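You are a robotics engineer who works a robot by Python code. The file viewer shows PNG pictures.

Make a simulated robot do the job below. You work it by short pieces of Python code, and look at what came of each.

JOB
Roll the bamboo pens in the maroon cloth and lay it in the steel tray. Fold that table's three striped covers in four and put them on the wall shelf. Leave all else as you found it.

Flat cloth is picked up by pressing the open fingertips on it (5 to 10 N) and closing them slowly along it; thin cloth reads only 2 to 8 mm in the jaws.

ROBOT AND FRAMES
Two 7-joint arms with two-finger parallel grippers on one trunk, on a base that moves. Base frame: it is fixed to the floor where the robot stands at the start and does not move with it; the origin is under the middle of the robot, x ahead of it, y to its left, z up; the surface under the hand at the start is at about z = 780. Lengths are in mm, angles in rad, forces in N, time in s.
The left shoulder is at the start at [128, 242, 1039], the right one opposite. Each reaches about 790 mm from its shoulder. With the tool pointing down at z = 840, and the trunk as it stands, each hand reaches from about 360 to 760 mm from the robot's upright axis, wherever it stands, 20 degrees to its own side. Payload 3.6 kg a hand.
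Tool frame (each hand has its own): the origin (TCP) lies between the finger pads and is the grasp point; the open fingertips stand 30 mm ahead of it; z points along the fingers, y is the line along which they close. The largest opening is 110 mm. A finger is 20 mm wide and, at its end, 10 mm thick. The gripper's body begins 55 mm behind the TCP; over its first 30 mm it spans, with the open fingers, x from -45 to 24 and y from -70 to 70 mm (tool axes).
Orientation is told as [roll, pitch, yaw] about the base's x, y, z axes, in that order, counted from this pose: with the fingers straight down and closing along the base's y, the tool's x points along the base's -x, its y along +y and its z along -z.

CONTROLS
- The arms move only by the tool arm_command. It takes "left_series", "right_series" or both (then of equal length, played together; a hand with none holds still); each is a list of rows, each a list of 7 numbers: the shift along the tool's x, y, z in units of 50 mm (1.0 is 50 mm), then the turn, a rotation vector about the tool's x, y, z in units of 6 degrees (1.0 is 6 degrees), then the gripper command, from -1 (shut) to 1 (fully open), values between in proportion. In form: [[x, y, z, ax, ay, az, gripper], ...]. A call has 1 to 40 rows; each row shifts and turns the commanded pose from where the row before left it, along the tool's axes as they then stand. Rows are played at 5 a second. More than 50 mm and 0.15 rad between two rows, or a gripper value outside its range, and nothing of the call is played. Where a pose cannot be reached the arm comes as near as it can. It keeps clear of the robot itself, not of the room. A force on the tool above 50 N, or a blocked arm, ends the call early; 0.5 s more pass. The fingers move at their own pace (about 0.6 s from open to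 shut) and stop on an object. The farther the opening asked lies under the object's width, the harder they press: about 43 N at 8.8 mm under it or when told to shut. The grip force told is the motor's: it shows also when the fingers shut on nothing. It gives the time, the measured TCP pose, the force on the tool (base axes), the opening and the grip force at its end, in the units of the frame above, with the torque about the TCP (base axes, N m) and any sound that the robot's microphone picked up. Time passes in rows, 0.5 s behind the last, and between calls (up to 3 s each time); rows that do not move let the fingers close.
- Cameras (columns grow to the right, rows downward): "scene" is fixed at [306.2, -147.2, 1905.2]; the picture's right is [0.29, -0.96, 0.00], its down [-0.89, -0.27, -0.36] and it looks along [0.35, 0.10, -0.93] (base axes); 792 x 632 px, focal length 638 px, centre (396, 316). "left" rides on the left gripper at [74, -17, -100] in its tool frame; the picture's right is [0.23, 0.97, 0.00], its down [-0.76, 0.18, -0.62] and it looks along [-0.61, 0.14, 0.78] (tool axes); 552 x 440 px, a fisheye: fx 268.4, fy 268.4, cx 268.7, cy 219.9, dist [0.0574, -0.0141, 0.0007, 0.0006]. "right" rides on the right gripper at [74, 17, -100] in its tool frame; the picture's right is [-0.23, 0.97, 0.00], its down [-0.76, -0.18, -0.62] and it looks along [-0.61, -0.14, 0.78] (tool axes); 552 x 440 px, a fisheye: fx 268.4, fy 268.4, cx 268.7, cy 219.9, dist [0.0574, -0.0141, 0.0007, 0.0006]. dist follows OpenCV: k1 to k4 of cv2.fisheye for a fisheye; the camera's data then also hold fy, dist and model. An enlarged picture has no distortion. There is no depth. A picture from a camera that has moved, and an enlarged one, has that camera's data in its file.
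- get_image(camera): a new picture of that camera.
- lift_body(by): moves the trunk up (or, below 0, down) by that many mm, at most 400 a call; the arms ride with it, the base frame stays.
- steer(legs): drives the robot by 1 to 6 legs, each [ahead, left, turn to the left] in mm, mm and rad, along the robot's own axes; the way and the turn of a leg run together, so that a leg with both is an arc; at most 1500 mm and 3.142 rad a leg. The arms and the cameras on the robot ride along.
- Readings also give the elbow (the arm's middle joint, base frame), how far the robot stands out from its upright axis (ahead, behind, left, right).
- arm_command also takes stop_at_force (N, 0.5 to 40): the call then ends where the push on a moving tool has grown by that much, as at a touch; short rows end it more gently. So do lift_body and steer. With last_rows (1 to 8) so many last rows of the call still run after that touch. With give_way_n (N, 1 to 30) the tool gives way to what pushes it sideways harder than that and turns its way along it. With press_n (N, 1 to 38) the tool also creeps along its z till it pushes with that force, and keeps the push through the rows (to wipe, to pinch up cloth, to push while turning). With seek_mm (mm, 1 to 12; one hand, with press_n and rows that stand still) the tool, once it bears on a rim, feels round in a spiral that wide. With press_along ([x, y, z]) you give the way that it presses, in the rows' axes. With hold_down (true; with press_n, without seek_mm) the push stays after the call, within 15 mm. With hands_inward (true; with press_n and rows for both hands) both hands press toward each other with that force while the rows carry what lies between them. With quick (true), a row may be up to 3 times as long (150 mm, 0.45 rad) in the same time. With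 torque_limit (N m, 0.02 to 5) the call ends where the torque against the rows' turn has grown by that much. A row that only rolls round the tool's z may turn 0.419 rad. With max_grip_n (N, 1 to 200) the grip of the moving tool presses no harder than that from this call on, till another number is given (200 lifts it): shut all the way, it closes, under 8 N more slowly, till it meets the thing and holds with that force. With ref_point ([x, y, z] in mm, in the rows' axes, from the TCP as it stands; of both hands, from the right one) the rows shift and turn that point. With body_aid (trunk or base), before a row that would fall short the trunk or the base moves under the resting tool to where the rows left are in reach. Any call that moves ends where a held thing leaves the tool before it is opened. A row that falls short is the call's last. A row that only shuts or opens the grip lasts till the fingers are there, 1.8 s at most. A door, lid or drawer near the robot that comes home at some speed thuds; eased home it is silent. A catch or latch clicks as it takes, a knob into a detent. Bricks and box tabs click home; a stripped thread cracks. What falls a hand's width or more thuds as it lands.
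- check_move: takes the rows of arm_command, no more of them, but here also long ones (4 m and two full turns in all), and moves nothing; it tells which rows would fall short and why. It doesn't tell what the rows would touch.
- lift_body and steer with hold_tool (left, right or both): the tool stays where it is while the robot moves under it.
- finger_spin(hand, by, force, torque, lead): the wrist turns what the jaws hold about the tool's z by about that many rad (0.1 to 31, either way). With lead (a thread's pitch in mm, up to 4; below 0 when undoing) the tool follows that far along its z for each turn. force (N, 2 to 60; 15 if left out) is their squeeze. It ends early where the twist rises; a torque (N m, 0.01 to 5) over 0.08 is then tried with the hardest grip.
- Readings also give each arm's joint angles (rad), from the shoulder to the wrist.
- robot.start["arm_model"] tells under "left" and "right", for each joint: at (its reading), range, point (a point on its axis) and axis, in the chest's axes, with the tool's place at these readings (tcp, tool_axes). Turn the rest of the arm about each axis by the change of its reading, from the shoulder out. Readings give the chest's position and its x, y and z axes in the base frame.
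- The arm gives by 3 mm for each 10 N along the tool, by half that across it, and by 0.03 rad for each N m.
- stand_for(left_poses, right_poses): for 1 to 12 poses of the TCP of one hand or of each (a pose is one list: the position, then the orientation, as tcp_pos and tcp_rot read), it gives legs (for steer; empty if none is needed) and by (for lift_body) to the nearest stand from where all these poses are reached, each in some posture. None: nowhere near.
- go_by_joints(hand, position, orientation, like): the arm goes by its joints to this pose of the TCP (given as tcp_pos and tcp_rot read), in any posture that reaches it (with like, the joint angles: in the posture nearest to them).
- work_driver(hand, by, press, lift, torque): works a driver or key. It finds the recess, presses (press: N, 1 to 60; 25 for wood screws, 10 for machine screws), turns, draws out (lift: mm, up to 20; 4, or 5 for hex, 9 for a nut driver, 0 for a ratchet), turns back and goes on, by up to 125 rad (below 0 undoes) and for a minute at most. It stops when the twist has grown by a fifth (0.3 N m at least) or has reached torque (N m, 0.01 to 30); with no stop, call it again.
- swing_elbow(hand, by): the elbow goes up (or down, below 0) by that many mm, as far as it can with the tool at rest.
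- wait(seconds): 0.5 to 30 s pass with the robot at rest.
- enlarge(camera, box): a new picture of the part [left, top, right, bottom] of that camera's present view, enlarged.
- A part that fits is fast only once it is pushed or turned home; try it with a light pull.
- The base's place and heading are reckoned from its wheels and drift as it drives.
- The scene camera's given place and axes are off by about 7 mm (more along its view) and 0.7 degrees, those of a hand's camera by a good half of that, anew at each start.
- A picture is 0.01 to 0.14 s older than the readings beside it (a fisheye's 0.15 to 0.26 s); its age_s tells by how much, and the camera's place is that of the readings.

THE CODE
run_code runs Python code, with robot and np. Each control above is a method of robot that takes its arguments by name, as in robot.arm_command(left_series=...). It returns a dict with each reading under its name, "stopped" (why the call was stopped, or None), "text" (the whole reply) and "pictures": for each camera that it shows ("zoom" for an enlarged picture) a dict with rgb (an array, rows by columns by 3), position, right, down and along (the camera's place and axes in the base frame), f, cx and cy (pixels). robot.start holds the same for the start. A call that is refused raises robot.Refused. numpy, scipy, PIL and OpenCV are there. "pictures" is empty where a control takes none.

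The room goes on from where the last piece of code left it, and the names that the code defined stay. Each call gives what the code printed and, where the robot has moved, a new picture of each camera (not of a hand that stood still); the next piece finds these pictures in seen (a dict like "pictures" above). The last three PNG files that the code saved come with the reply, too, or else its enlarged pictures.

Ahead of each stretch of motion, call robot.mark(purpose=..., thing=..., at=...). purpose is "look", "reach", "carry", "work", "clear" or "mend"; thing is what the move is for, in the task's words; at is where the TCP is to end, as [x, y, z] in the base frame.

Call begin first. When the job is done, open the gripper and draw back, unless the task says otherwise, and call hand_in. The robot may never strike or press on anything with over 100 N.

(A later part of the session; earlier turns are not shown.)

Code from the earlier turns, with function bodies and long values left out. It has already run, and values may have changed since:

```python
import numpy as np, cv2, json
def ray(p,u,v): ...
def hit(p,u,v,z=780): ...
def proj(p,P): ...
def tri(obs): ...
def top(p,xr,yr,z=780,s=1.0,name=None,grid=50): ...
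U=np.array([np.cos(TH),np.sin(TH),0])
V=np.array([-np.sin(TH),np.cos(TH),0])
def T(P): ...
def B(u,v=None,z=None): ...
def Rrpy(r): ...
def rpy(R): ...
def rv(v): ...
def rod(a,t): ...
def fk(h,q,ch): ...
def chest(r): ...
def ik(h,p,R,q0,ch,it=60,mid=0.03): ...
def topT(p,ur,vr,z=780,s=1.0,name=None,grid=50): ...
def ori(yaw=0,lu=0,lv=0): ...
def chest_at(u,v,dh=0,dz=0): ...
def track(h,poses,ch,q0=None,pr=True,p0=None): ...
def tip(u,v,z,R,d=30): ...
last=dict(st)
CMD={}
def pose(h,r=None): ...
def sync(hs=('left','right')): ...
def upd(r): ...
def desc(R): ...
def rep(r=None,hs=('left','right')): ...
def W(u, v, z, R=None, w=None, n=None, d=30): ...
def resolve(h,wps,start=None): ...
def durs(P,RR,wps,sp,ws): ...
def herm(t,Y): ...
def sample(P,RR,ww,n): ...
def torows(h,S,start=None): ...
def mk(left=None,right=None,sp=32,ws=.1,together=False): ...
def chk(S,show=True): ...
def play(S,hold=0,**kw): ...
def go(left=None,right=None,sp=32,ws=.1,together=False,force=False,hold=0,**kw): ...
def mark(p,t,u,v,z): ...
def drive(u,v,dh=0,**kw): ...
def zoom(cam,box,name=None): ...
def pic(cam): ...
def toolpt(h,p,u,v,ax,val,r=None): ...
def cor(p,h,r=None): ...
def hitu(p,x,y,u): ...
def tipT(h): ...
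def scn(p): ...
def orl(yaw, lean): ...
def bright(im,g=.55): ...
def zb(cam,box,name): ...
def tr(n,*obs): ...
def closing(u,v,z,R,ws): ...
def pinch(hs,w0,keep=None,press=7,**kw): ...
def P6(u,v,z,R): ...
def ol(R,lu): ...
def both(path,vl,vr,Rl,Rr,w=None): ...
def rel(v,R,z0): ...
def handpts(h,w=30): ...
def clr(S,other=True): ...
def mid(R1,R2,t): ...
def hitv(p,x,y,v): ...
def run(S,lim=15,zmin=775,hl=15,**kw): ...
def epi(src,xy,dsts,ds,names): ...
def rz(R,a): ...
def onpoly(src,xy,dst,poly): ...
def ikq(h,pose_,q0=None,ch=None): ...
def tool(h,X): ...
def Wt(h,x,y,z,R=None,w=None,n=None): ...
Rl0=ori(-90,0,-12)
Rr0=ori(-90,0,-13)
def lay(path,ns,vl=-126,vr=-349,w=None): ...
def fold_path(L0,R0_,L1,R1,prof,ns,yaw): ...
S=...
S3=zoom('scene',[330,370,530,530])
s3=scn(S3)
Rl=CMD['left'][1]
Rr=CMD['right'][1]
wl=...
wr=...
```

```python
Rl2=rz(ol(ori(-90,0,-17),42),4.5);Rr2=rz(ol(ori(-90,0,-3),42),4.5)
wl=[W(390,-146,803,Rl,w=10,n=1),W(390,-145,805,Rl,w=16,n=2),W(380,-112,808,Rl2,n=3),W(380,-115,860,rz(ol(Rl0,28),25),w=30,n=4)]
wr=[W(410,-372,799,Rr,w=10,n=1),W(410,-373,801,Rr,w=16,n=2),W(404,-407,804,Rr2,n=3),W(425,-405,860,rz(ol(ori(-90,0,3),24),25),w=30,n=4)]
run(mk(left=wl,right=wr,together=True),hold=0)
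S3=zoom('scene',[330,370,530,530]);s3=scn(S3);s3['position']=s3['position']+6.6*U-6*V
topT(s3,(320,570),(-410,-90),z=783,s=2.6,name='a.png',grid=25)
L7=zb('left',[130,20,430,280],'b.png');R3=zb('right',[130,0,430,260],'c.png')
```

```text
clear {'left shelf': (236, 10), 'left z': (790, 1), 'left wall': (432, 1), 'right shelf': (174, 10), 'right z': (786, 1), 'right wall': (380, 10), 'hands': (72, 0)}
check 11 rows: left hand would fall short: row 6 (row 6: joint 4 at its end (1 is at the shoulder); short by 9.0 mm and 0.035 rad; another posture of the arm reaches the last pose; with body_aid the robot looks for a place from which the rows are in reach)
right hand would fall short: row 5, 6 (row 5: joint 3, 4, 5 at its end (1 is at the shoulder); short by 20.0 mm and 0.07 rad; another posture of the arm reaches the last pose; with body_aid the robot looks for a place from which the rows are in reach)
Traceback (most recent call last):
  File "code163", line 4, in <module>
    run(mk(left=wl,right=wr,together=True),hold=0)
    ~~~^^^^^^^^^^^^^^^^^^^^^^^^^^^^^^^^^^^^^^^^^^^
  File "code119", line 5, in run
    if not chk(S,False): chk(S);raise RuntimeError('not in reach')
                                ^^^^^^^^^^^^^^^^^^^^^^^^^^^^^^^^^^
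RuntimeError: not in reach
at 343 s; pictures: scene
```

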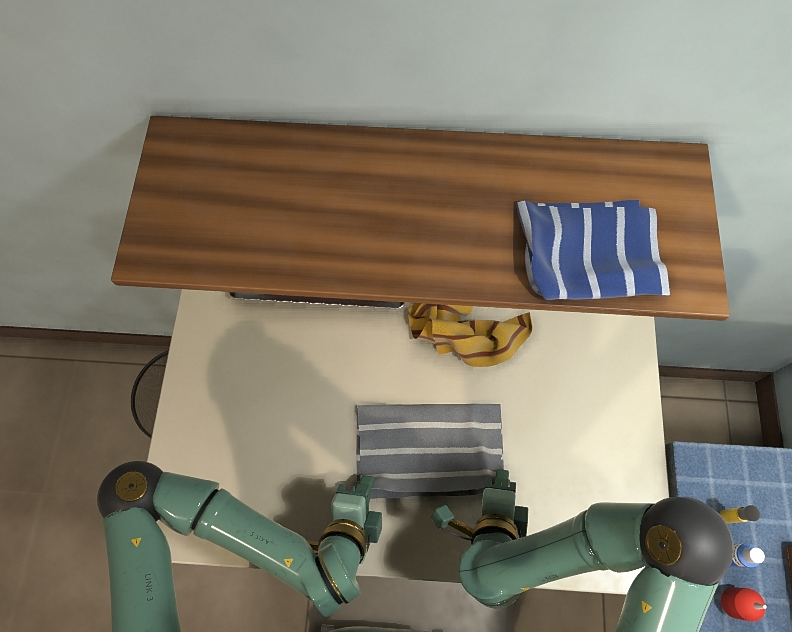

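```python
def RLx(l,lv=-12): return rz(ol(ori(-90,0,lv),l),4.5)
wl=[W(390,-146,803,RLx(43),w=10,n=1),W(389,-145,804.5,RLx(41),w=16,n=2),W(380,-113,806,RLx(33),n=3),W(382,-118,860,rz(ol(Rl0,18),25),w=30,n=4)]
wr=[W(409,-372,799,RLx(43,-13),w=10,n=1),W(408,-373,800.5,RLx(41,-13),w=16,n=2),W(402,-406,802,RLx(33,-11),n=3),W(430,-402,860,rz(ol(ori(-90,0,0),16),25),w=30,n=4)]
run(mk(left=wl,right=wr,together=True),hold=0)
S3=zoom('scene',[330,370,530,530]);s3=scn(S3);s3['position']=s3['position']+6.6*U-6*V
topT(s3,(320,570),(-410,-90),z=783,s=2.6,name='a.png',grid=25)
L7=zb('left',[130,20,430,280],'b.png');R3=zb('right',[130,0,430,260],'c.png')
```

```text
clear {'left shelf': (212, 11), 'left z': (790, 1), 'left wall': (425, 11), 'right shelf': (157, 11), 'right z': (786, 1), 'right wall': (365, 11), 'hands': (72, 0)}
t 345.6 stopped None base [-47.2, -211.4, 0.229] chest [  18. -198. 1044.]
  left tcp [ 371.4 -116.1  887. ] tip [ 382.2 -118.   859.1] ori [-66.8  21.   -3.6] dcmd [ 0.3  0.1 -0.9] w 29.8 gf 0.0 F [-0.1 -0.2  0.5] elb [ 312.  183. 1087.] q [ 2.06  0.55 -1.66  2.27  1.87 -1.78  1.13]
  right tcp [ 423.3 -405.8  889.6] tip [ 430.8 -402.3  860.8] ori [-64.8  14.6   6.8] dcmd [ 0.8 -0.3  0.8] w 29.8 gf 0.0 F [-0.4  0.3  0.2] elb [ 225. -665. 1147.] q [ 2.48  0.88 -2.17  2.14 -1.86  1.26 -1.18]
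at 346 s; pictures: scene, right, left, a.png, b.png, c.png
```

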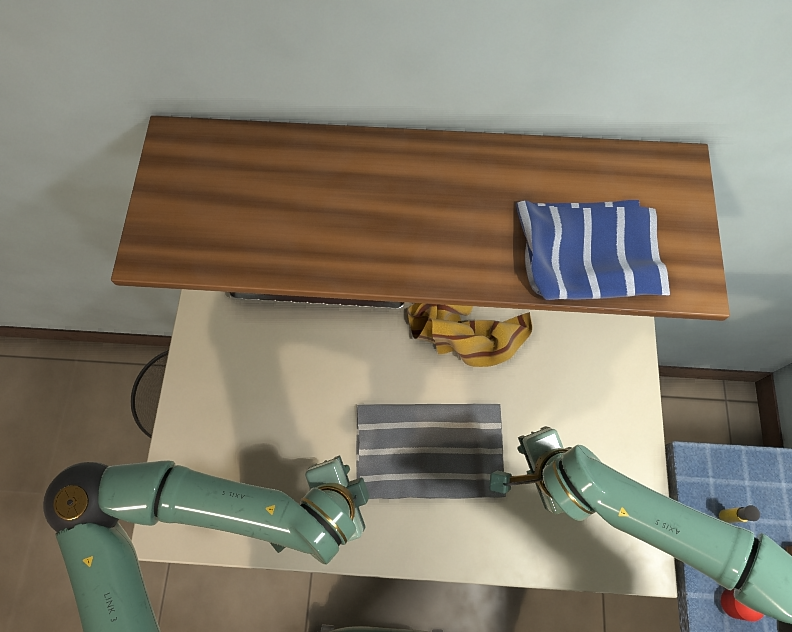

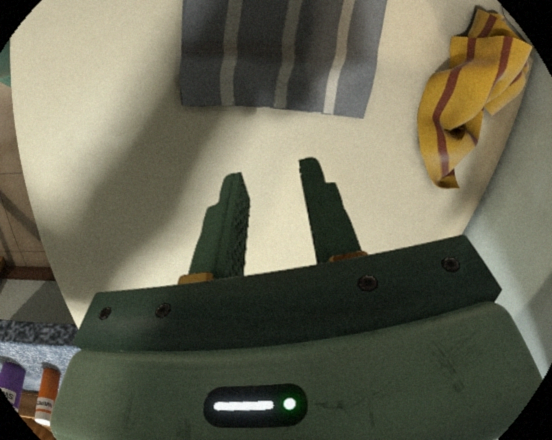

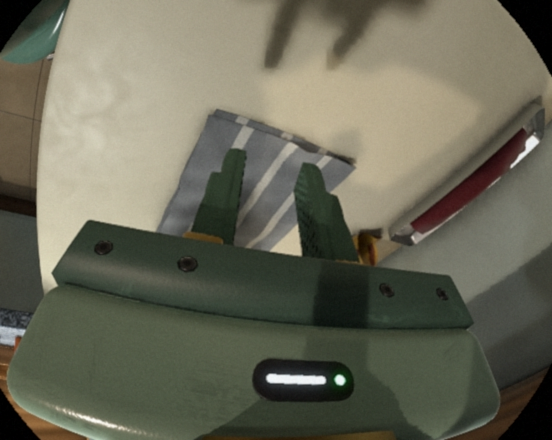

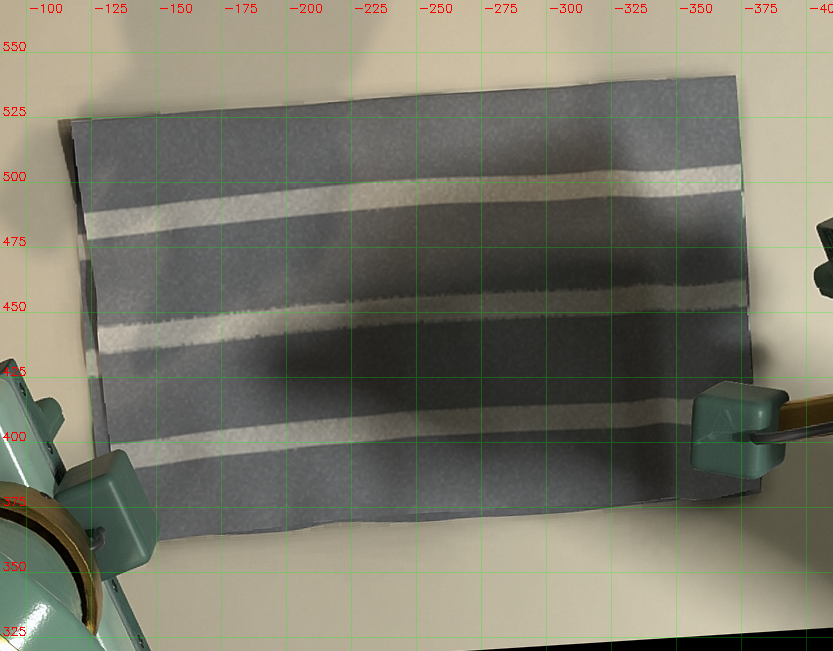

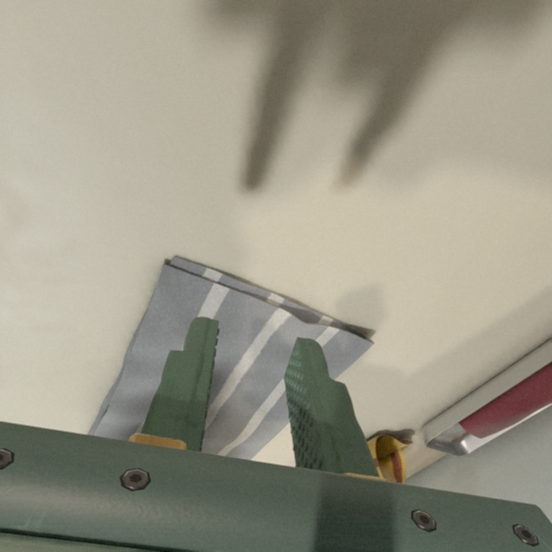

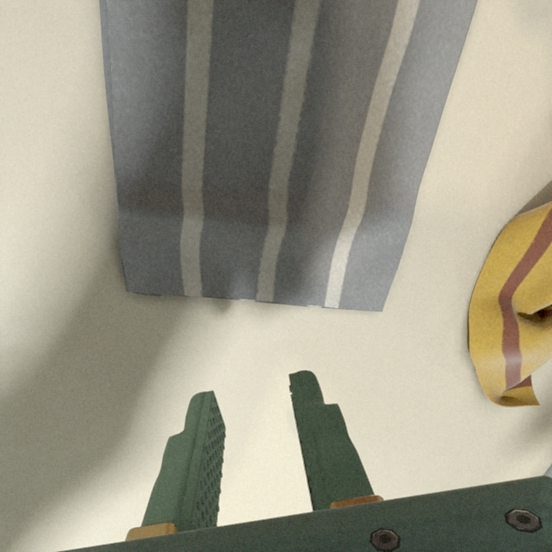

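```python
l7=cor(L7,'left');r3=cor(R3,'right')
print([T(hit(l7,*xy,z=786)).round(1) for xy in [(173,256),(166,263),(374,340)]],[T(hit(r3,*xy,z=782)).round(1) for xy in [(126,292),(383,311)]])
YW=4.2
RLp=rz(ori(0,13,0),YW);RRp=rz(ori(0,-12,0),YW)
pl_=(397,-256);pr_=(508,-247.5)
wl=[W(392,-200,845,mid(CMD['left'][1],RLp,.65),w=38),W(*pl_,806,RLp,w=38)]
wr=[W(490,-305,845,mid(CMD['right'][1],RRp,.65),w=38),W(*pr_,801,RRp,w=38)]
S=mk(left=wl,right=wr,together=True,ws=.12);clr(S);chk(S)
for h in S: track(h,[(s[0],s[1]) for s in [S[h][-1]]],chest(last),last[h+'_joint angles'])
```

```text
[array([ 361.3, -129.1,  786. ]), array([ 360.1, -134.1,  786. ]), array([ 523.1, -112.8,  786. ])] [array([ 376.4, -378.2,  782. ]), array([ 532.7, -365.5,  782. ])]
clear {'left shelf': (196, 12), 'left z': (804, 12), 'left wall': (413, 12), 'right shelf': (19, 8), 'right z': (799, 12), 'right wall': (224, 12), 'hands': (16, 10)}
check 13 rows: every row is in reach
left [ 390. -256.  835.] q [ 2.06  0.02 -1.81  1.72  1.98 -1.62  2.27] err 0 0.00 w0 elb [ 344.   21. 1090.] wr [ 348. -260. 1020.]
right [ 514. -247.  830.] q [ 2.1   0.05 -2.12  1.01 -1.45  1.7  -2.94] err 0 0.00 w0 elb [ 345. -430. 1092.] wr [ 553. -244. 1016.]
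at 346 s; pictures: scene
```

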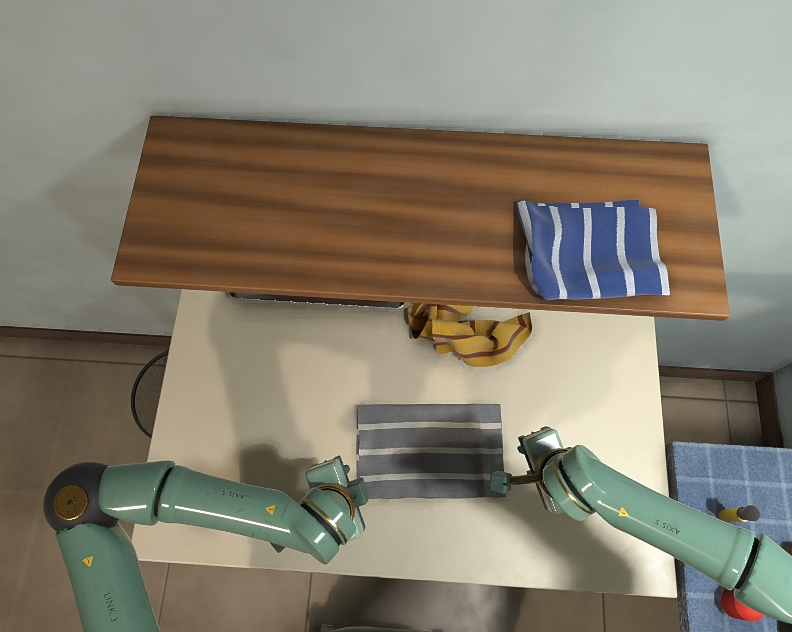

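```python
mark('reach','grey striped cover',450,-248,820)
RLp=rz(ori(0,15,0),YW);RRp=rz(ori(0,-12,0),3)
pl_=(395,-252.5);pr_=(502,-242)
wl=[W(388,-200,835,mid(CMD['left'][1],RLp,.65),w=38),W(*pl_,797,RLp,w=38)]
wr=[W(486,-300,830,mid(CMD['right'][1],RRp,.65),w=38),W(*pr_,792,RRp,w=38)]
run(mk(left=wl,right=wr,together=True,ws=.12),hl=10)
S3=zoom('scene',[330,370,530,530]);s3=scn(S3);s3['position']=s3['position']+6.6*U-6*V
topT(s3,(320,570),(-410,-90),z=783,s=2.6,name='a.png',grid=25)
PL=pic('left');PR=pic('right')
topT(cor(PL,'left'),(340,560),(-400,-100),z=787,s=2.6,name='b.png',grid=25);topT(cor(PR,'right'),(340,560),(-400,-100),z=782,s=2.6,name='c.png',grid=25);
```

```text
clear {'left shelf': (209, 12), 'left z': (794, 12), 'left wall': (418, 12), 'right shelf': (34, 7), 'right z': (790, 12), 'right wall': (230, 12), 'hands': (17, 9)}
t 348.6 stopped None base [-47.2, -211.4, 0.229] chest [  18. -198. 1044.]
  left tcp [ 387.4 -252.7  824.6] tip [ 395.1 -252.1  795.6] ori [ 4.2 15.   1.2] dcmd [ 0.1  0.4 -1.4] w 37.8 gf 0.1 F [-0.3 -0.2  0.3] elb [ 343.   21. 1091.] q [ 2.07  0.02 -1.85  1.76  1.92 -1.59  2.31]
  right tcp [ 508.6 -242.   821.5] tip [ 502.3 -242.4  792.2] ori [  2.8 -12.2  -0.8] dcmd [ 0.4 -0.3  0.2] w 37.8 gf 0.2 F [-0.6  0.2  0.3] elb [ 345. -430. 1088.] q [ 2.09  0.05 -2.11  1.03 -1.46  1.67 -2.89]
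at 349 s; pictures: scene, right, left, a.png, b.png, c.png
```

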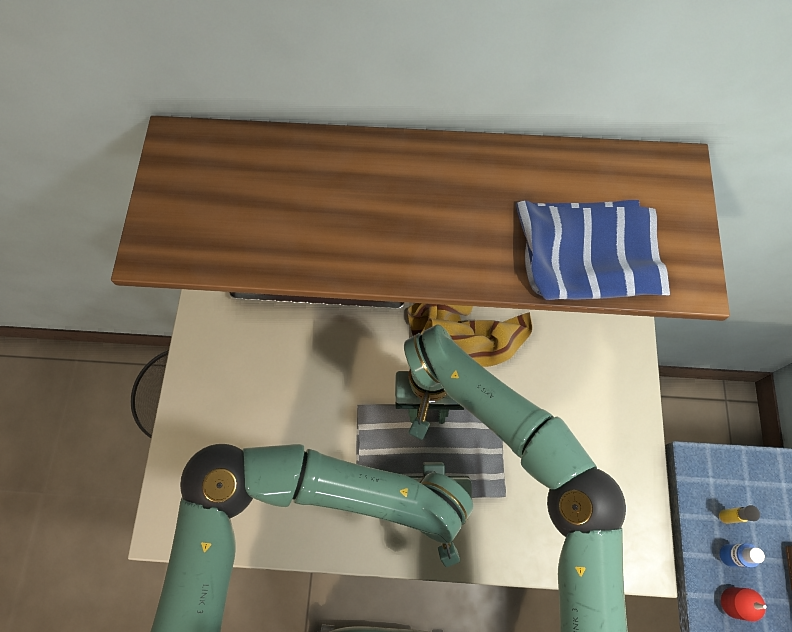

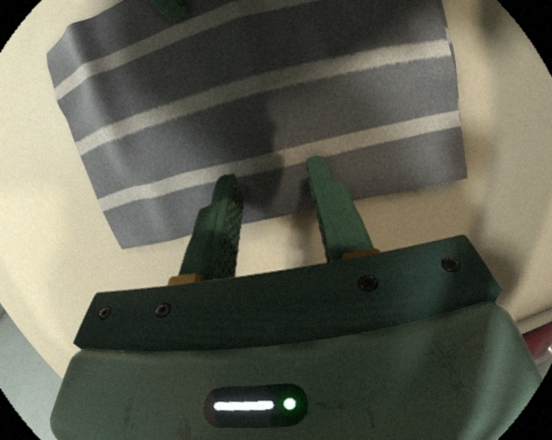

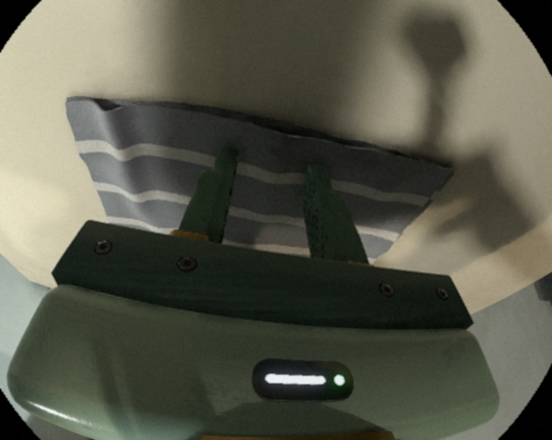

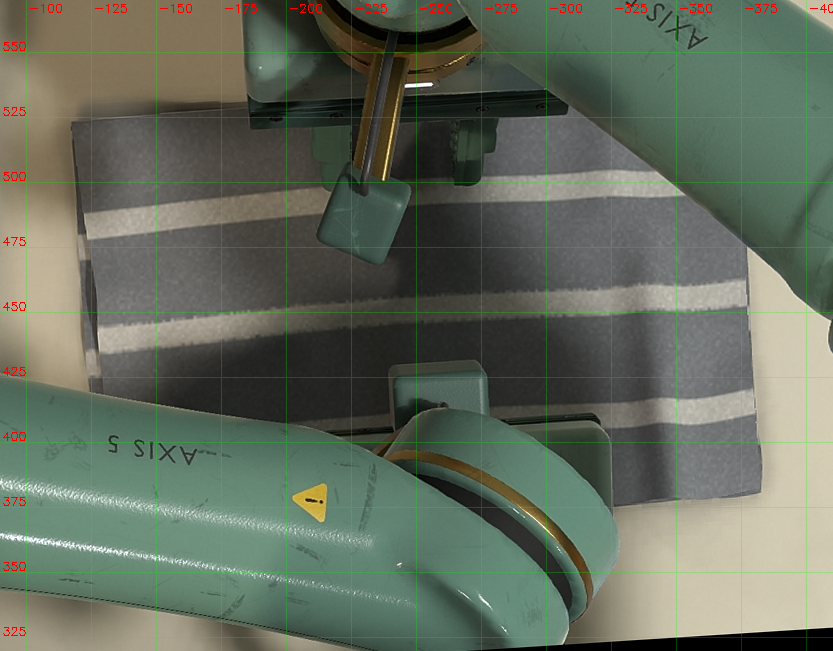

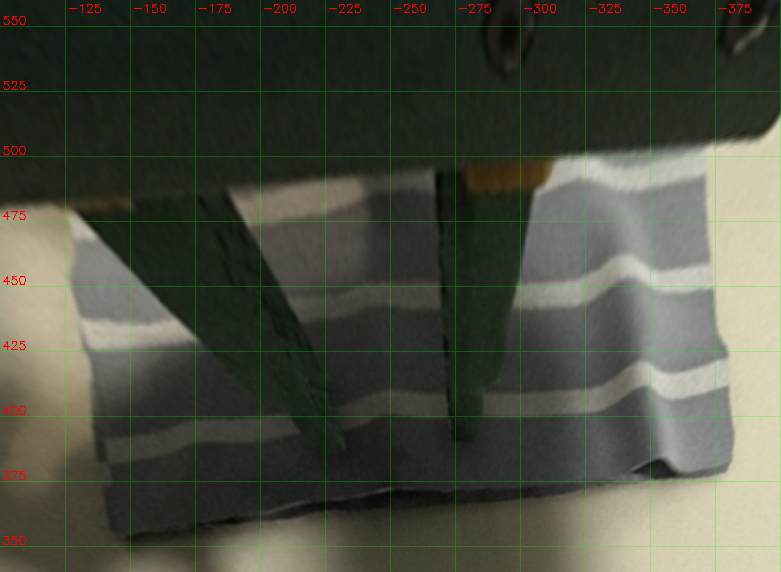

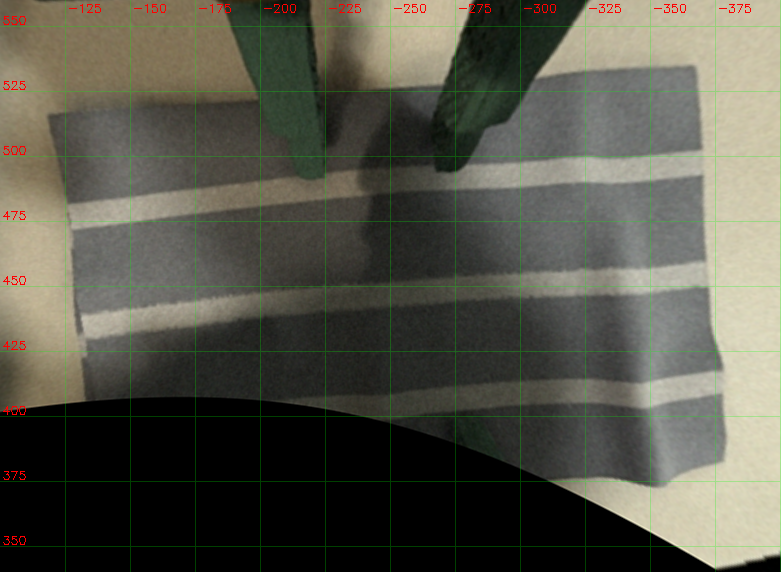

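```python
run(mk(left=[W(395,-258.5,791,RLp,n=2)],right=[W(502,-244.5,786,RRp,n=2)],together=True),hl=8)
mark('work','grey striped cover',450,-251,815)
pinch(('left','right'),38,press=7)
L7=zb('left',[100,40,440,300],'b.png');R3=zb('right',[100,40,440,300],'c.png')
```

```text
clear {'left shelf': (210, 0), 'left z': (788, 1), 'left wall': (418, 1), 'right shelf': (69, 0), 'right z': (784, 1), 'right wall': (230, 1), 'hands': (28, 0)}
t 349.5 stopped None base [-47.2, -211.3, 0.229] chest [  18. -198. 1044.]
  left tcp [ 386.7 -258.5  819.6] tip [ 394.4 -257.9  790.6] ori [ 4.1 15.   1.2] dcmd [-0.6  0.6 -0.4] w 37.8 gf 0.1 F [-0.1 -0.2  0.4] elb [ 344.   15. 1087.] q [ 2.06 -0.01 -1.85  1.74  1.91 -1.58  2.31]
  right tcp [ 509.  -244.6  815.6] tip [ 502.8 -244.9  786.3] ori [  2.7 -12.1  -0.7] dcmd [ 0.8 -0.4  0.3] w 37.8 gf 0.0 F [-0.4  0.3  0.3] elb [ 346. -432. 1085.] q [ 2.08  0.06 -2.11  1.04 -1.46  1.66 -2.88]
t 361.6 stopped None base [-47.2, -211.3, 0.229] chest [  16. -198. 1044.]
  left tcp [ 388.4 -257.4  816.2] tip [ 396.3 -256.8  787.3] ori [ 4.2 15.3  1.1] dcmd [0. 0. 0.] w 2.5 gf 13.1 F [-1.2  0.7  8.7] elb [ 344.   16. 1084.] q [ 2.05 -0.   -1.86  1.74  1.9  -1.57  2.31]
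  right tcp [ 506.7 -243.7  809.4] tip [ 500.6 -244.   780. ] ori [  2.7 -11.7  -0.6] dcmd [0. 0. 0.] w 2.3 gf 10.9 F [-1.2 -0.1  5.8] elb [ 346. -434. 1081.] q [ 2.06  0.06 -2.11  1.05 -1.47  1.64 -2.86]
at 362 s; pictures: scene, right, left, b.png, c.png
```

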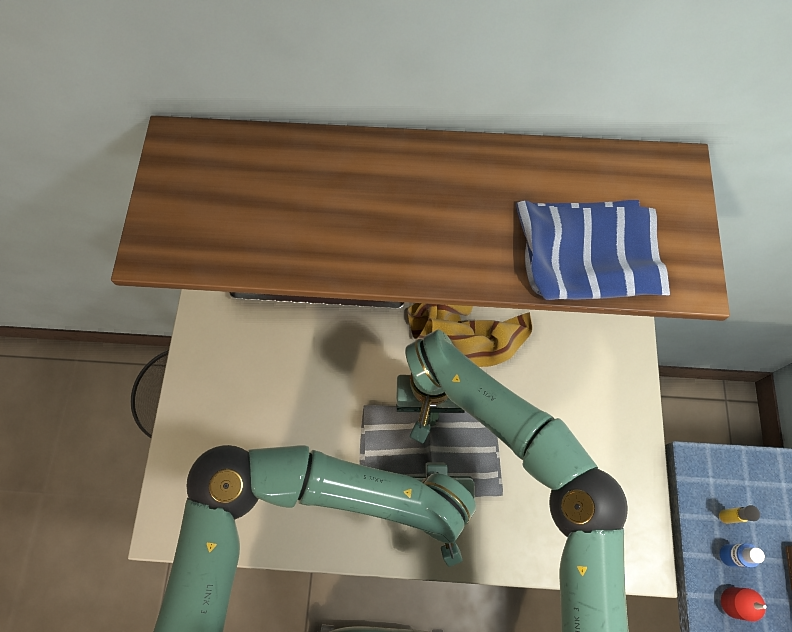

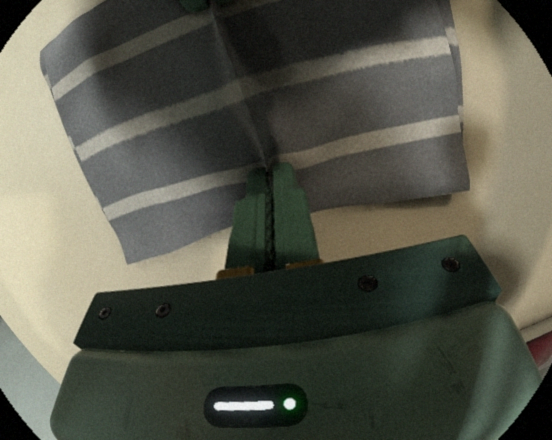

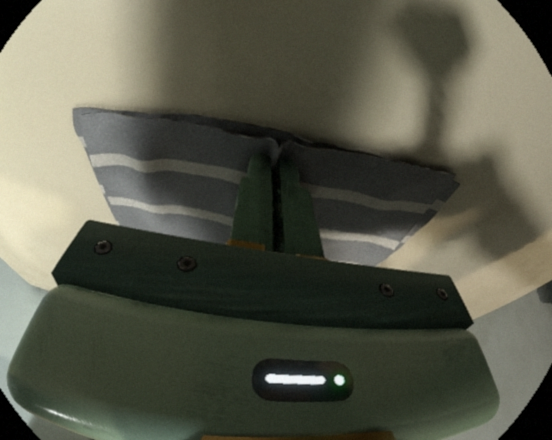

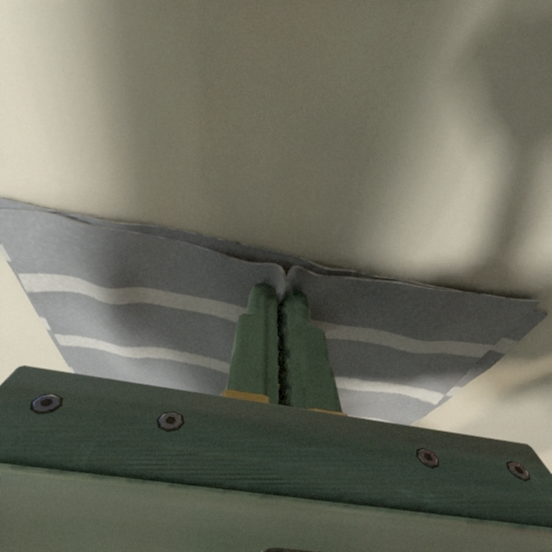

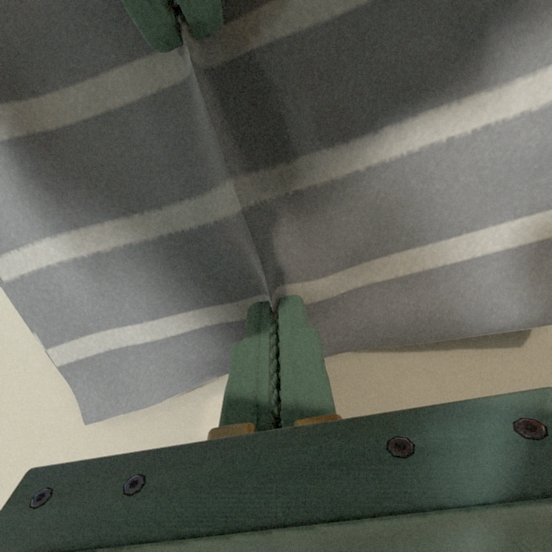

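```python
run(mk(left=[W(396,-257,817,RLp,n=3)],right=[W(501,-244,811,RRp,n=3)],together=True),hl=8,hold=1)
L7=zb('left',[100,40,440,300],'b.png');R3=zb('right',[100,40,440,300],'c.png');S3=zoom('scene',[330,370,530,530],'a.png')
```

```text
clear {'left shelf': (203, 2), 'left z': (790, 0), 'left wall': (416, 0), 'right shelf': (48, 2), 'right z': (784, 0), 'right wall': (231, 2), 'hands': (27, 0)}
t 362.8 stopped None base [-47.2, -211.3, 0.229] chest [  18. -198. 1044.]
  left tcp [ 388.1 -257.7  846.7] tip [ 395.7 -257.2  817.7] ori [ 4.1 14.6  1.1] dcmd [-0.2 -0.1  0.7] w 2.5 gf 12.7 F [ 0.3 -0.2  0.3] elb [ 341.   19. 1105.] q [ 2.12  0.01 -1.82  1.75  1.99 -1.61  2.29]
  right tcp [ 507.8 -242.9  840.3] tip [ 501.5 -243.2  811. ] ori [  3.2 -12.2  -0.7] dcmd [ 0.6  0.8 -0. ] w 2.3 gf 11.3 F [-0.8  0.1  0.3] elb [ 343. -433. 1099.] q [ 2.12  0.06 -2.1   1.05 -1.46  1.71 -2.9 ]
at 363 s; pictures: scene, right, left, b.png, c.png, a.png
```

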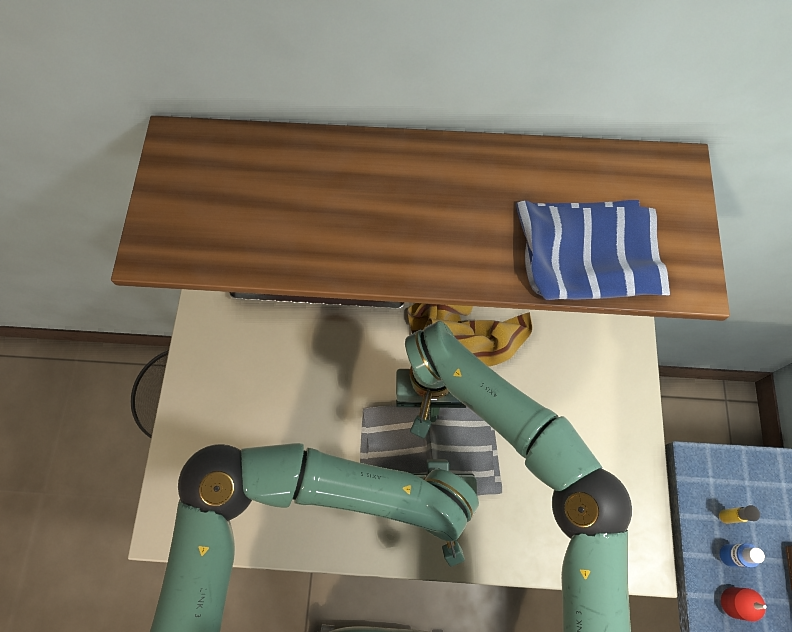

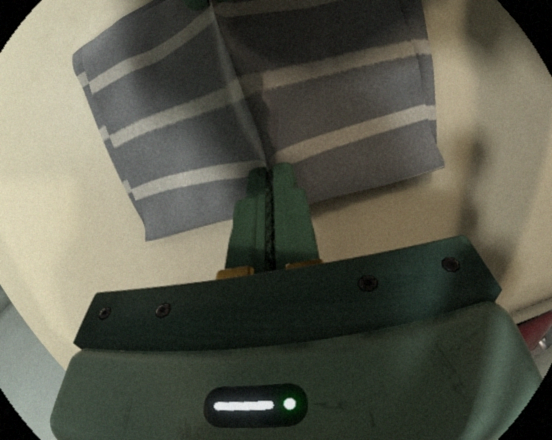

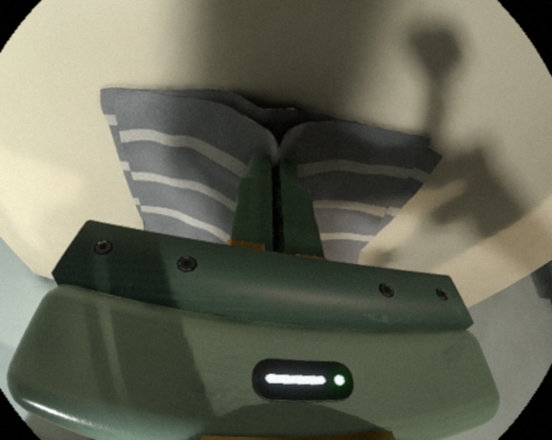

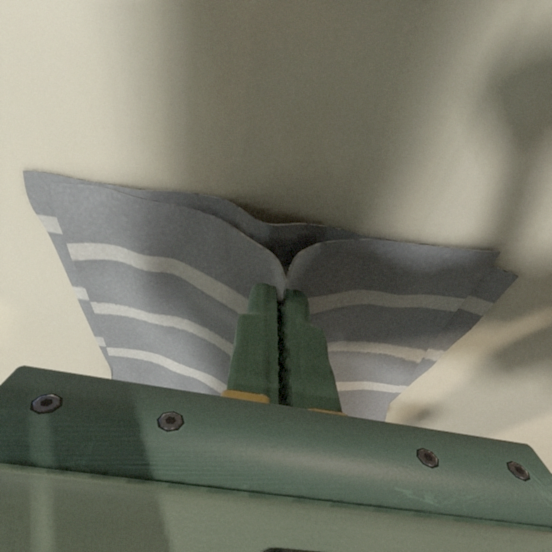

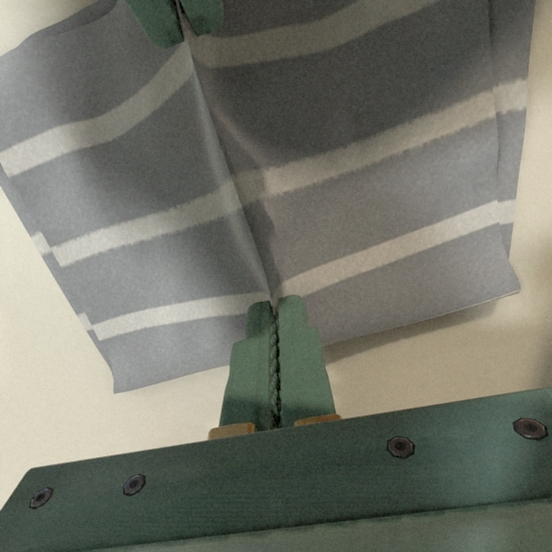

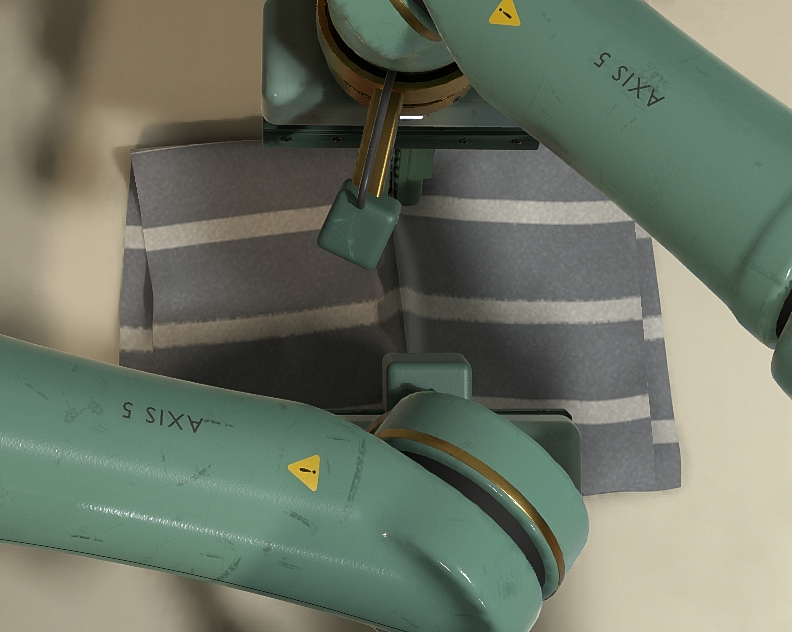

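```python
mark('mend','grey striped cover',450,-251,815)
wl=[W(396,-257.5,789,RLp,n=3),W(396,-257.5,788,RLp,w=10,n=1),W(396,-257.5,788,RLp,w=22,n=2),W(396,-257.5,795,RLp,w=22,n=1),W(396,-257.5,796,RLp,w=56,n=2),W(395,-258,791,RLp,w=56,n=1)]
wr=[W(501,-244,782,RRp,n=3),W(501,-244,781,RRp,w=10,n=1),W(501,-244,781,RRp,w=22,n=2),W(501,-244,788,RRp,w=22,n=1),W(501,-244,789,RRp,w=56,n=2),W(502,-244.5,784,RRp,w=56,n=1)]
run(mk(left=wl,right=wr,together=True),hl=8)
L7=zb('left',[60,40,480,300],'b.png');R3=zb('right',[60,40,480,300],'c.png');S3=zoom('scene',[330,370,530,530],'a.png')
```

```text
clear {'left shelf': (205, 0), 'left z': (785, 3), 'left wall': (417, 8), 'right shelf': (55, 0), 'right z': (779, 5), 'right wall': (230, 9), 'hands': (28, 1)}
t 365.4 stopped None base [-47.2, -211.3, 0.229] chest [  18. -198. 1044.]
  left tcp [ 386.9 -258.5  819.6] tip [ 394.4 -257.8  790.6] ori [ 4.2 14.5  1.2] dcmd [-0.4  0.1 -0.4] w 55.6 gf 0.1 F [ 0.1 -0.3 -0.1] elb [ 344.   15. 1089.] q [ 2.07 -0.01 -1.86  1.74  1.92 -1.57  2.3 ]
  right tcp [ 508.4 -243.4  812.8] tip [ 502.  -243.8  783.5] ori [  3.1 -12.4  -0.8] dcmd [ 0.1  0.8 -0.5] w 56.3 gf 0.0 F [-0.5  0.3  0.4] elb [ 346. -431. 1082.] q [ 2.06  0.05 -2.11  1.03 -1.47  1.67 -2.89]
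at 365 s; pictures: scene, right, left, b.png, c.png, a.png
```

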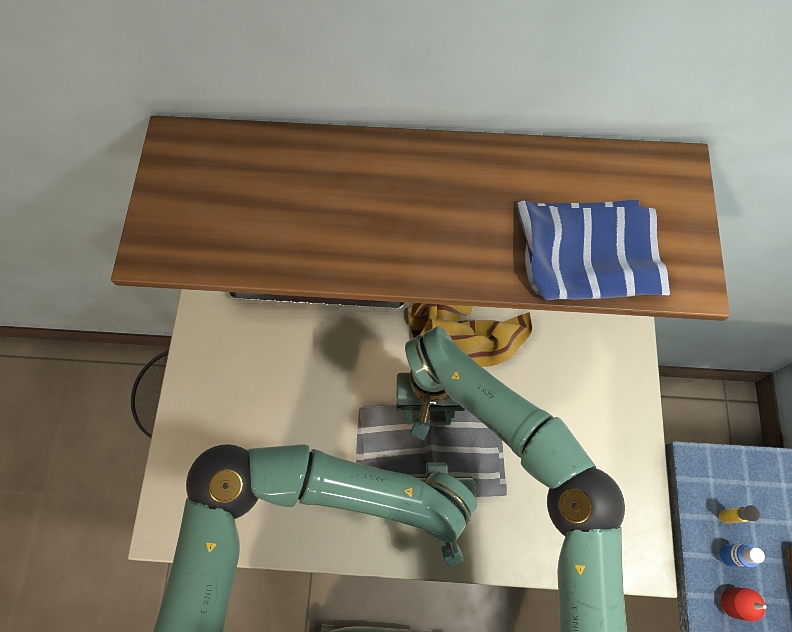

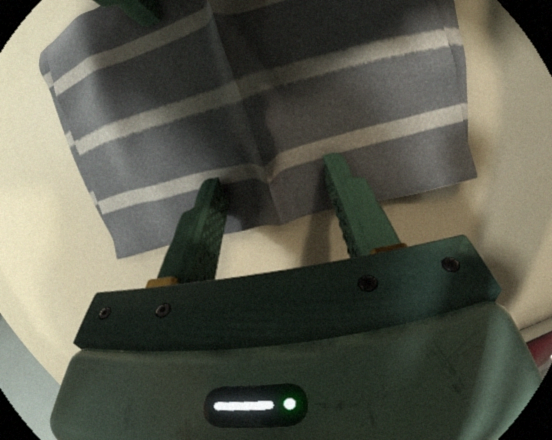

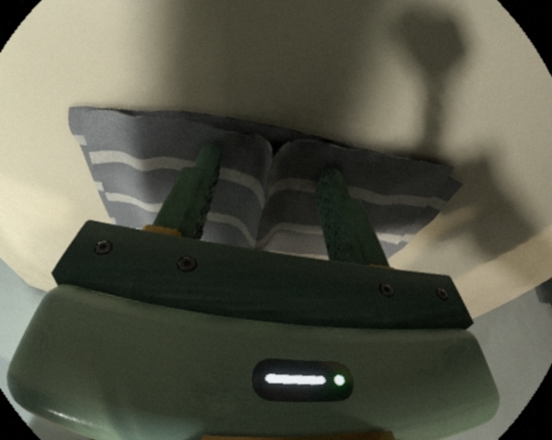

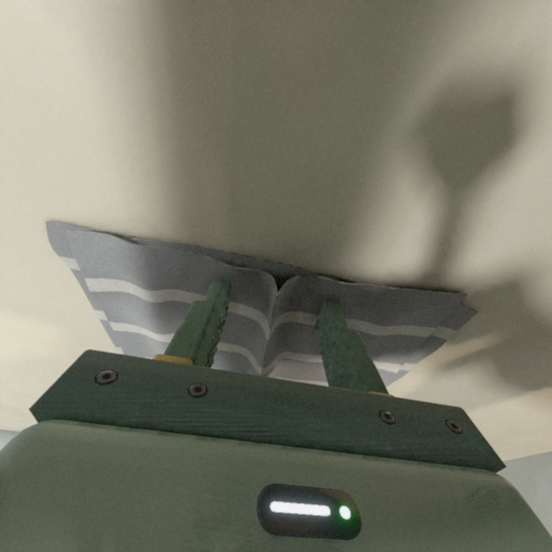

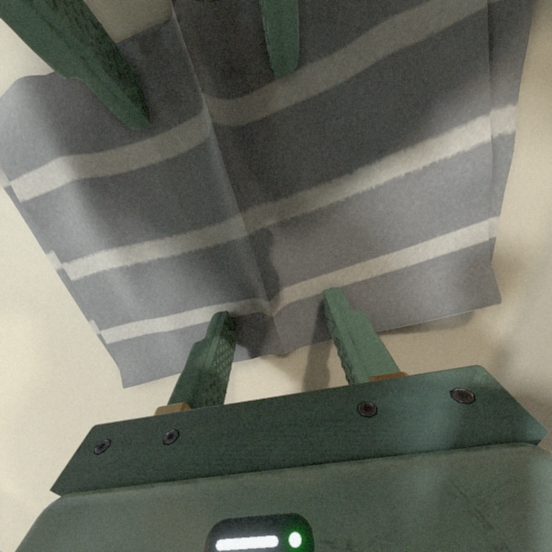

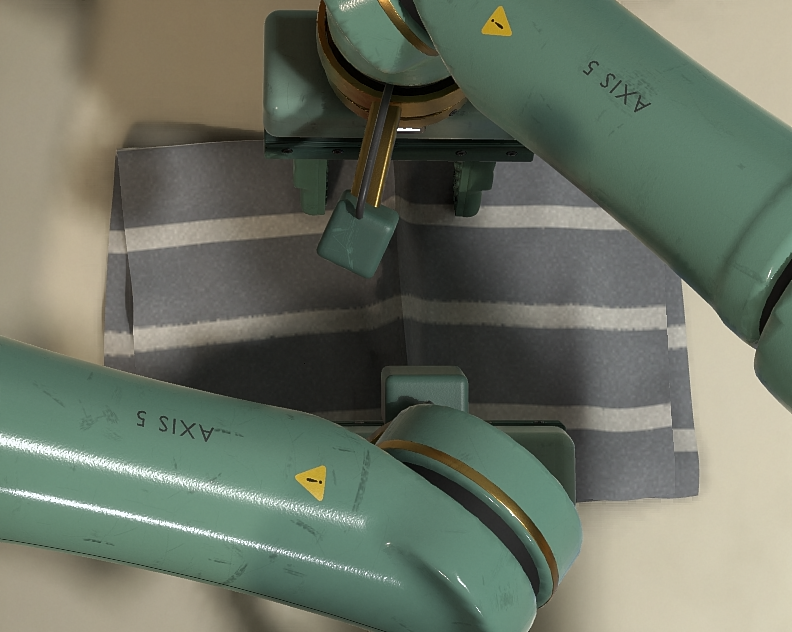

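```python
RLp=rz(ori(0,1,0),YW);RRp=rz(ori(0,-20,0),2)
wl=[W(393,-258,793,mid(CMD['left'][1],RLp,.5),w=48,n=2),W(390,-258.5,788,RLp,w=48,n=2)]
wr=[W(503,-244,789,RRp,w=48,n=2),W(504,-244,786,RRp,w=48,n=2)]
run(mk(left=wl,right=wr,together=True),hl=8)
pinch(('left','right'),48,press=9)
L7=zb('left',[100,40,440,300],'b.png');R3=zb('right',[100,40,440,300],'c.png');L8=zb('left',[235,115,325,185],'a.png')
```

```text
clear {'left shelf': (154, 3), 'left z': (788, 3), 'left wall': (400, 3), 'right shelf': (66, 1), 'right z': (783, 3), 'right wall': (193, 3), 'hands': (21, 3)}
check 4 rows: right hand would fall short: row 2 (row 2: joint 7 at its end (1 is at the shoulder); short by 3.0 mm and 0.07 rad; another posture of the arm reaches the last pose; with body_aid the robot looks for a place from which the rows are in reach)
Traceback (most recent call last):
  File "code170", line 4, in <module>
    run(mk(left=wl,right=wr,together=True),hl=8)
    ~~~^^^^^^^^^^^^^^^^^^^^^^^^^^^^^^^^^^^^^^^^^
  File "code119", line 5, in run
    if not chk(S,False): chk(S);raise RuntimeError('not in reach')
                                ^^^^^^^^^^^^^^^^^^^^^^^^^^^^^^^^^^
RuntimeError: not in reach
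at 365 s; pictures: scene
```

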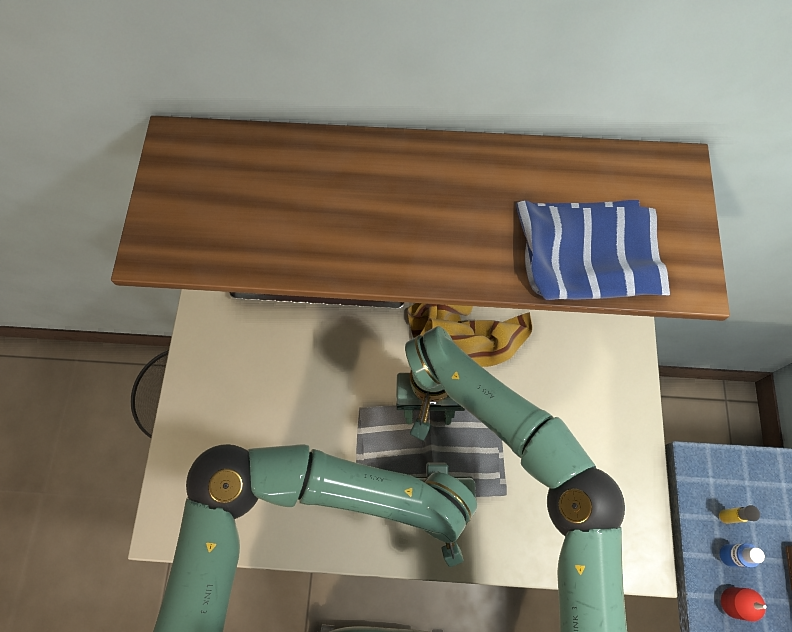

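```python
RLp=rz(ori(0,1.5,0),YW);RRp=rz(ori(0,-17,0),-3)
wl=[W(392,-258,793,mid(CMD['left'][1],RLp,.5),w=48,n=2),W(388.5,-258.5,788,RLp,w=48,n=2)]
wr=[W(504,-244,789,RRp,w=48,n=2),W(505,-244,785,RRp,w=48,n=2)]
run(mk(left=wl,right=wr,together=True),hl=8)
pinch(('left','right'),48,press=9)
L7=zb('left',[100,40,440,300],'b.png');R3=zb('right',[100,40,440,300],'c.png');L8=zb('left',[235,115,325,185],'a.png')
```

```text
clear {'left shelf': (158, 3), 'left z': (788, 3), 'left wall': (403, 3), 'right shelf': (68, 1), 'right z': (782, 3), 'right wall': (205, 3), 'hands': (23, 3)}
t 366.6 stopped None base [-47.2, -211.3, 0.229] chest [  18. -198. 1044.]
  left tcp [ 387.1 -258.7  818.3] tip [ 387.7 -258.6  788.3] ori [4.1 1.1 0.1] dcmd [-0.6 -0.2  0.3] w 47.7 gf 0.1 F [-0.4 -0.1  0.4] elb [ 347.   22. 1070.] q [ 2.    0.02 -1.8   1.59  2.15 -1.61  2.1 ]
  right tcp [ 514.7 -244.4  813.4] tip [ 505.7 -244.   784.8] ori [ -2.7 -17.5   0.7] dcmd [ 1.   0.1 -0.3] w 48.3 gf 0.1 F [-0.5  0.2  0.3] elb [ 348. -415. 1068.] q [ 2.02  0.   -2.13  0.85 -1.43  1.8  -2.96]
t 374.4 stopped None base [-47.2, -211.3, 0.229] chest [  17. -198. 1044.]
  left tcp [ 387.1 -257.2  815.1] tip [ 387.8 -257.1  785.1] ori [4.2 1.4 0.1] dcmd [0. 0. 0.] w 4.2 gf 10.2 F [-0.7 -1.5  7.8] elb [ 347.   23. 1069.] q [ 2.    0.02 -1.81  1.59  2.14 -1.6   2.1 ]
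  right tcp [ 512.  -242.5  809.5] tip [ 503.1 -242.   780.8] ori [ -3.  -17.1   0.9] dcmd [0. 0. 0.] w 3.1 gf 15.5 F [-0.3 -0.3 10. ] elb [ 347. -417. 1067.] q [ 2.02  0.01 -2.12  0.88 -1.43  1.77 -2.93]
at 374 s; pictures: scene, right, left, b.png, c.png, a.png
```

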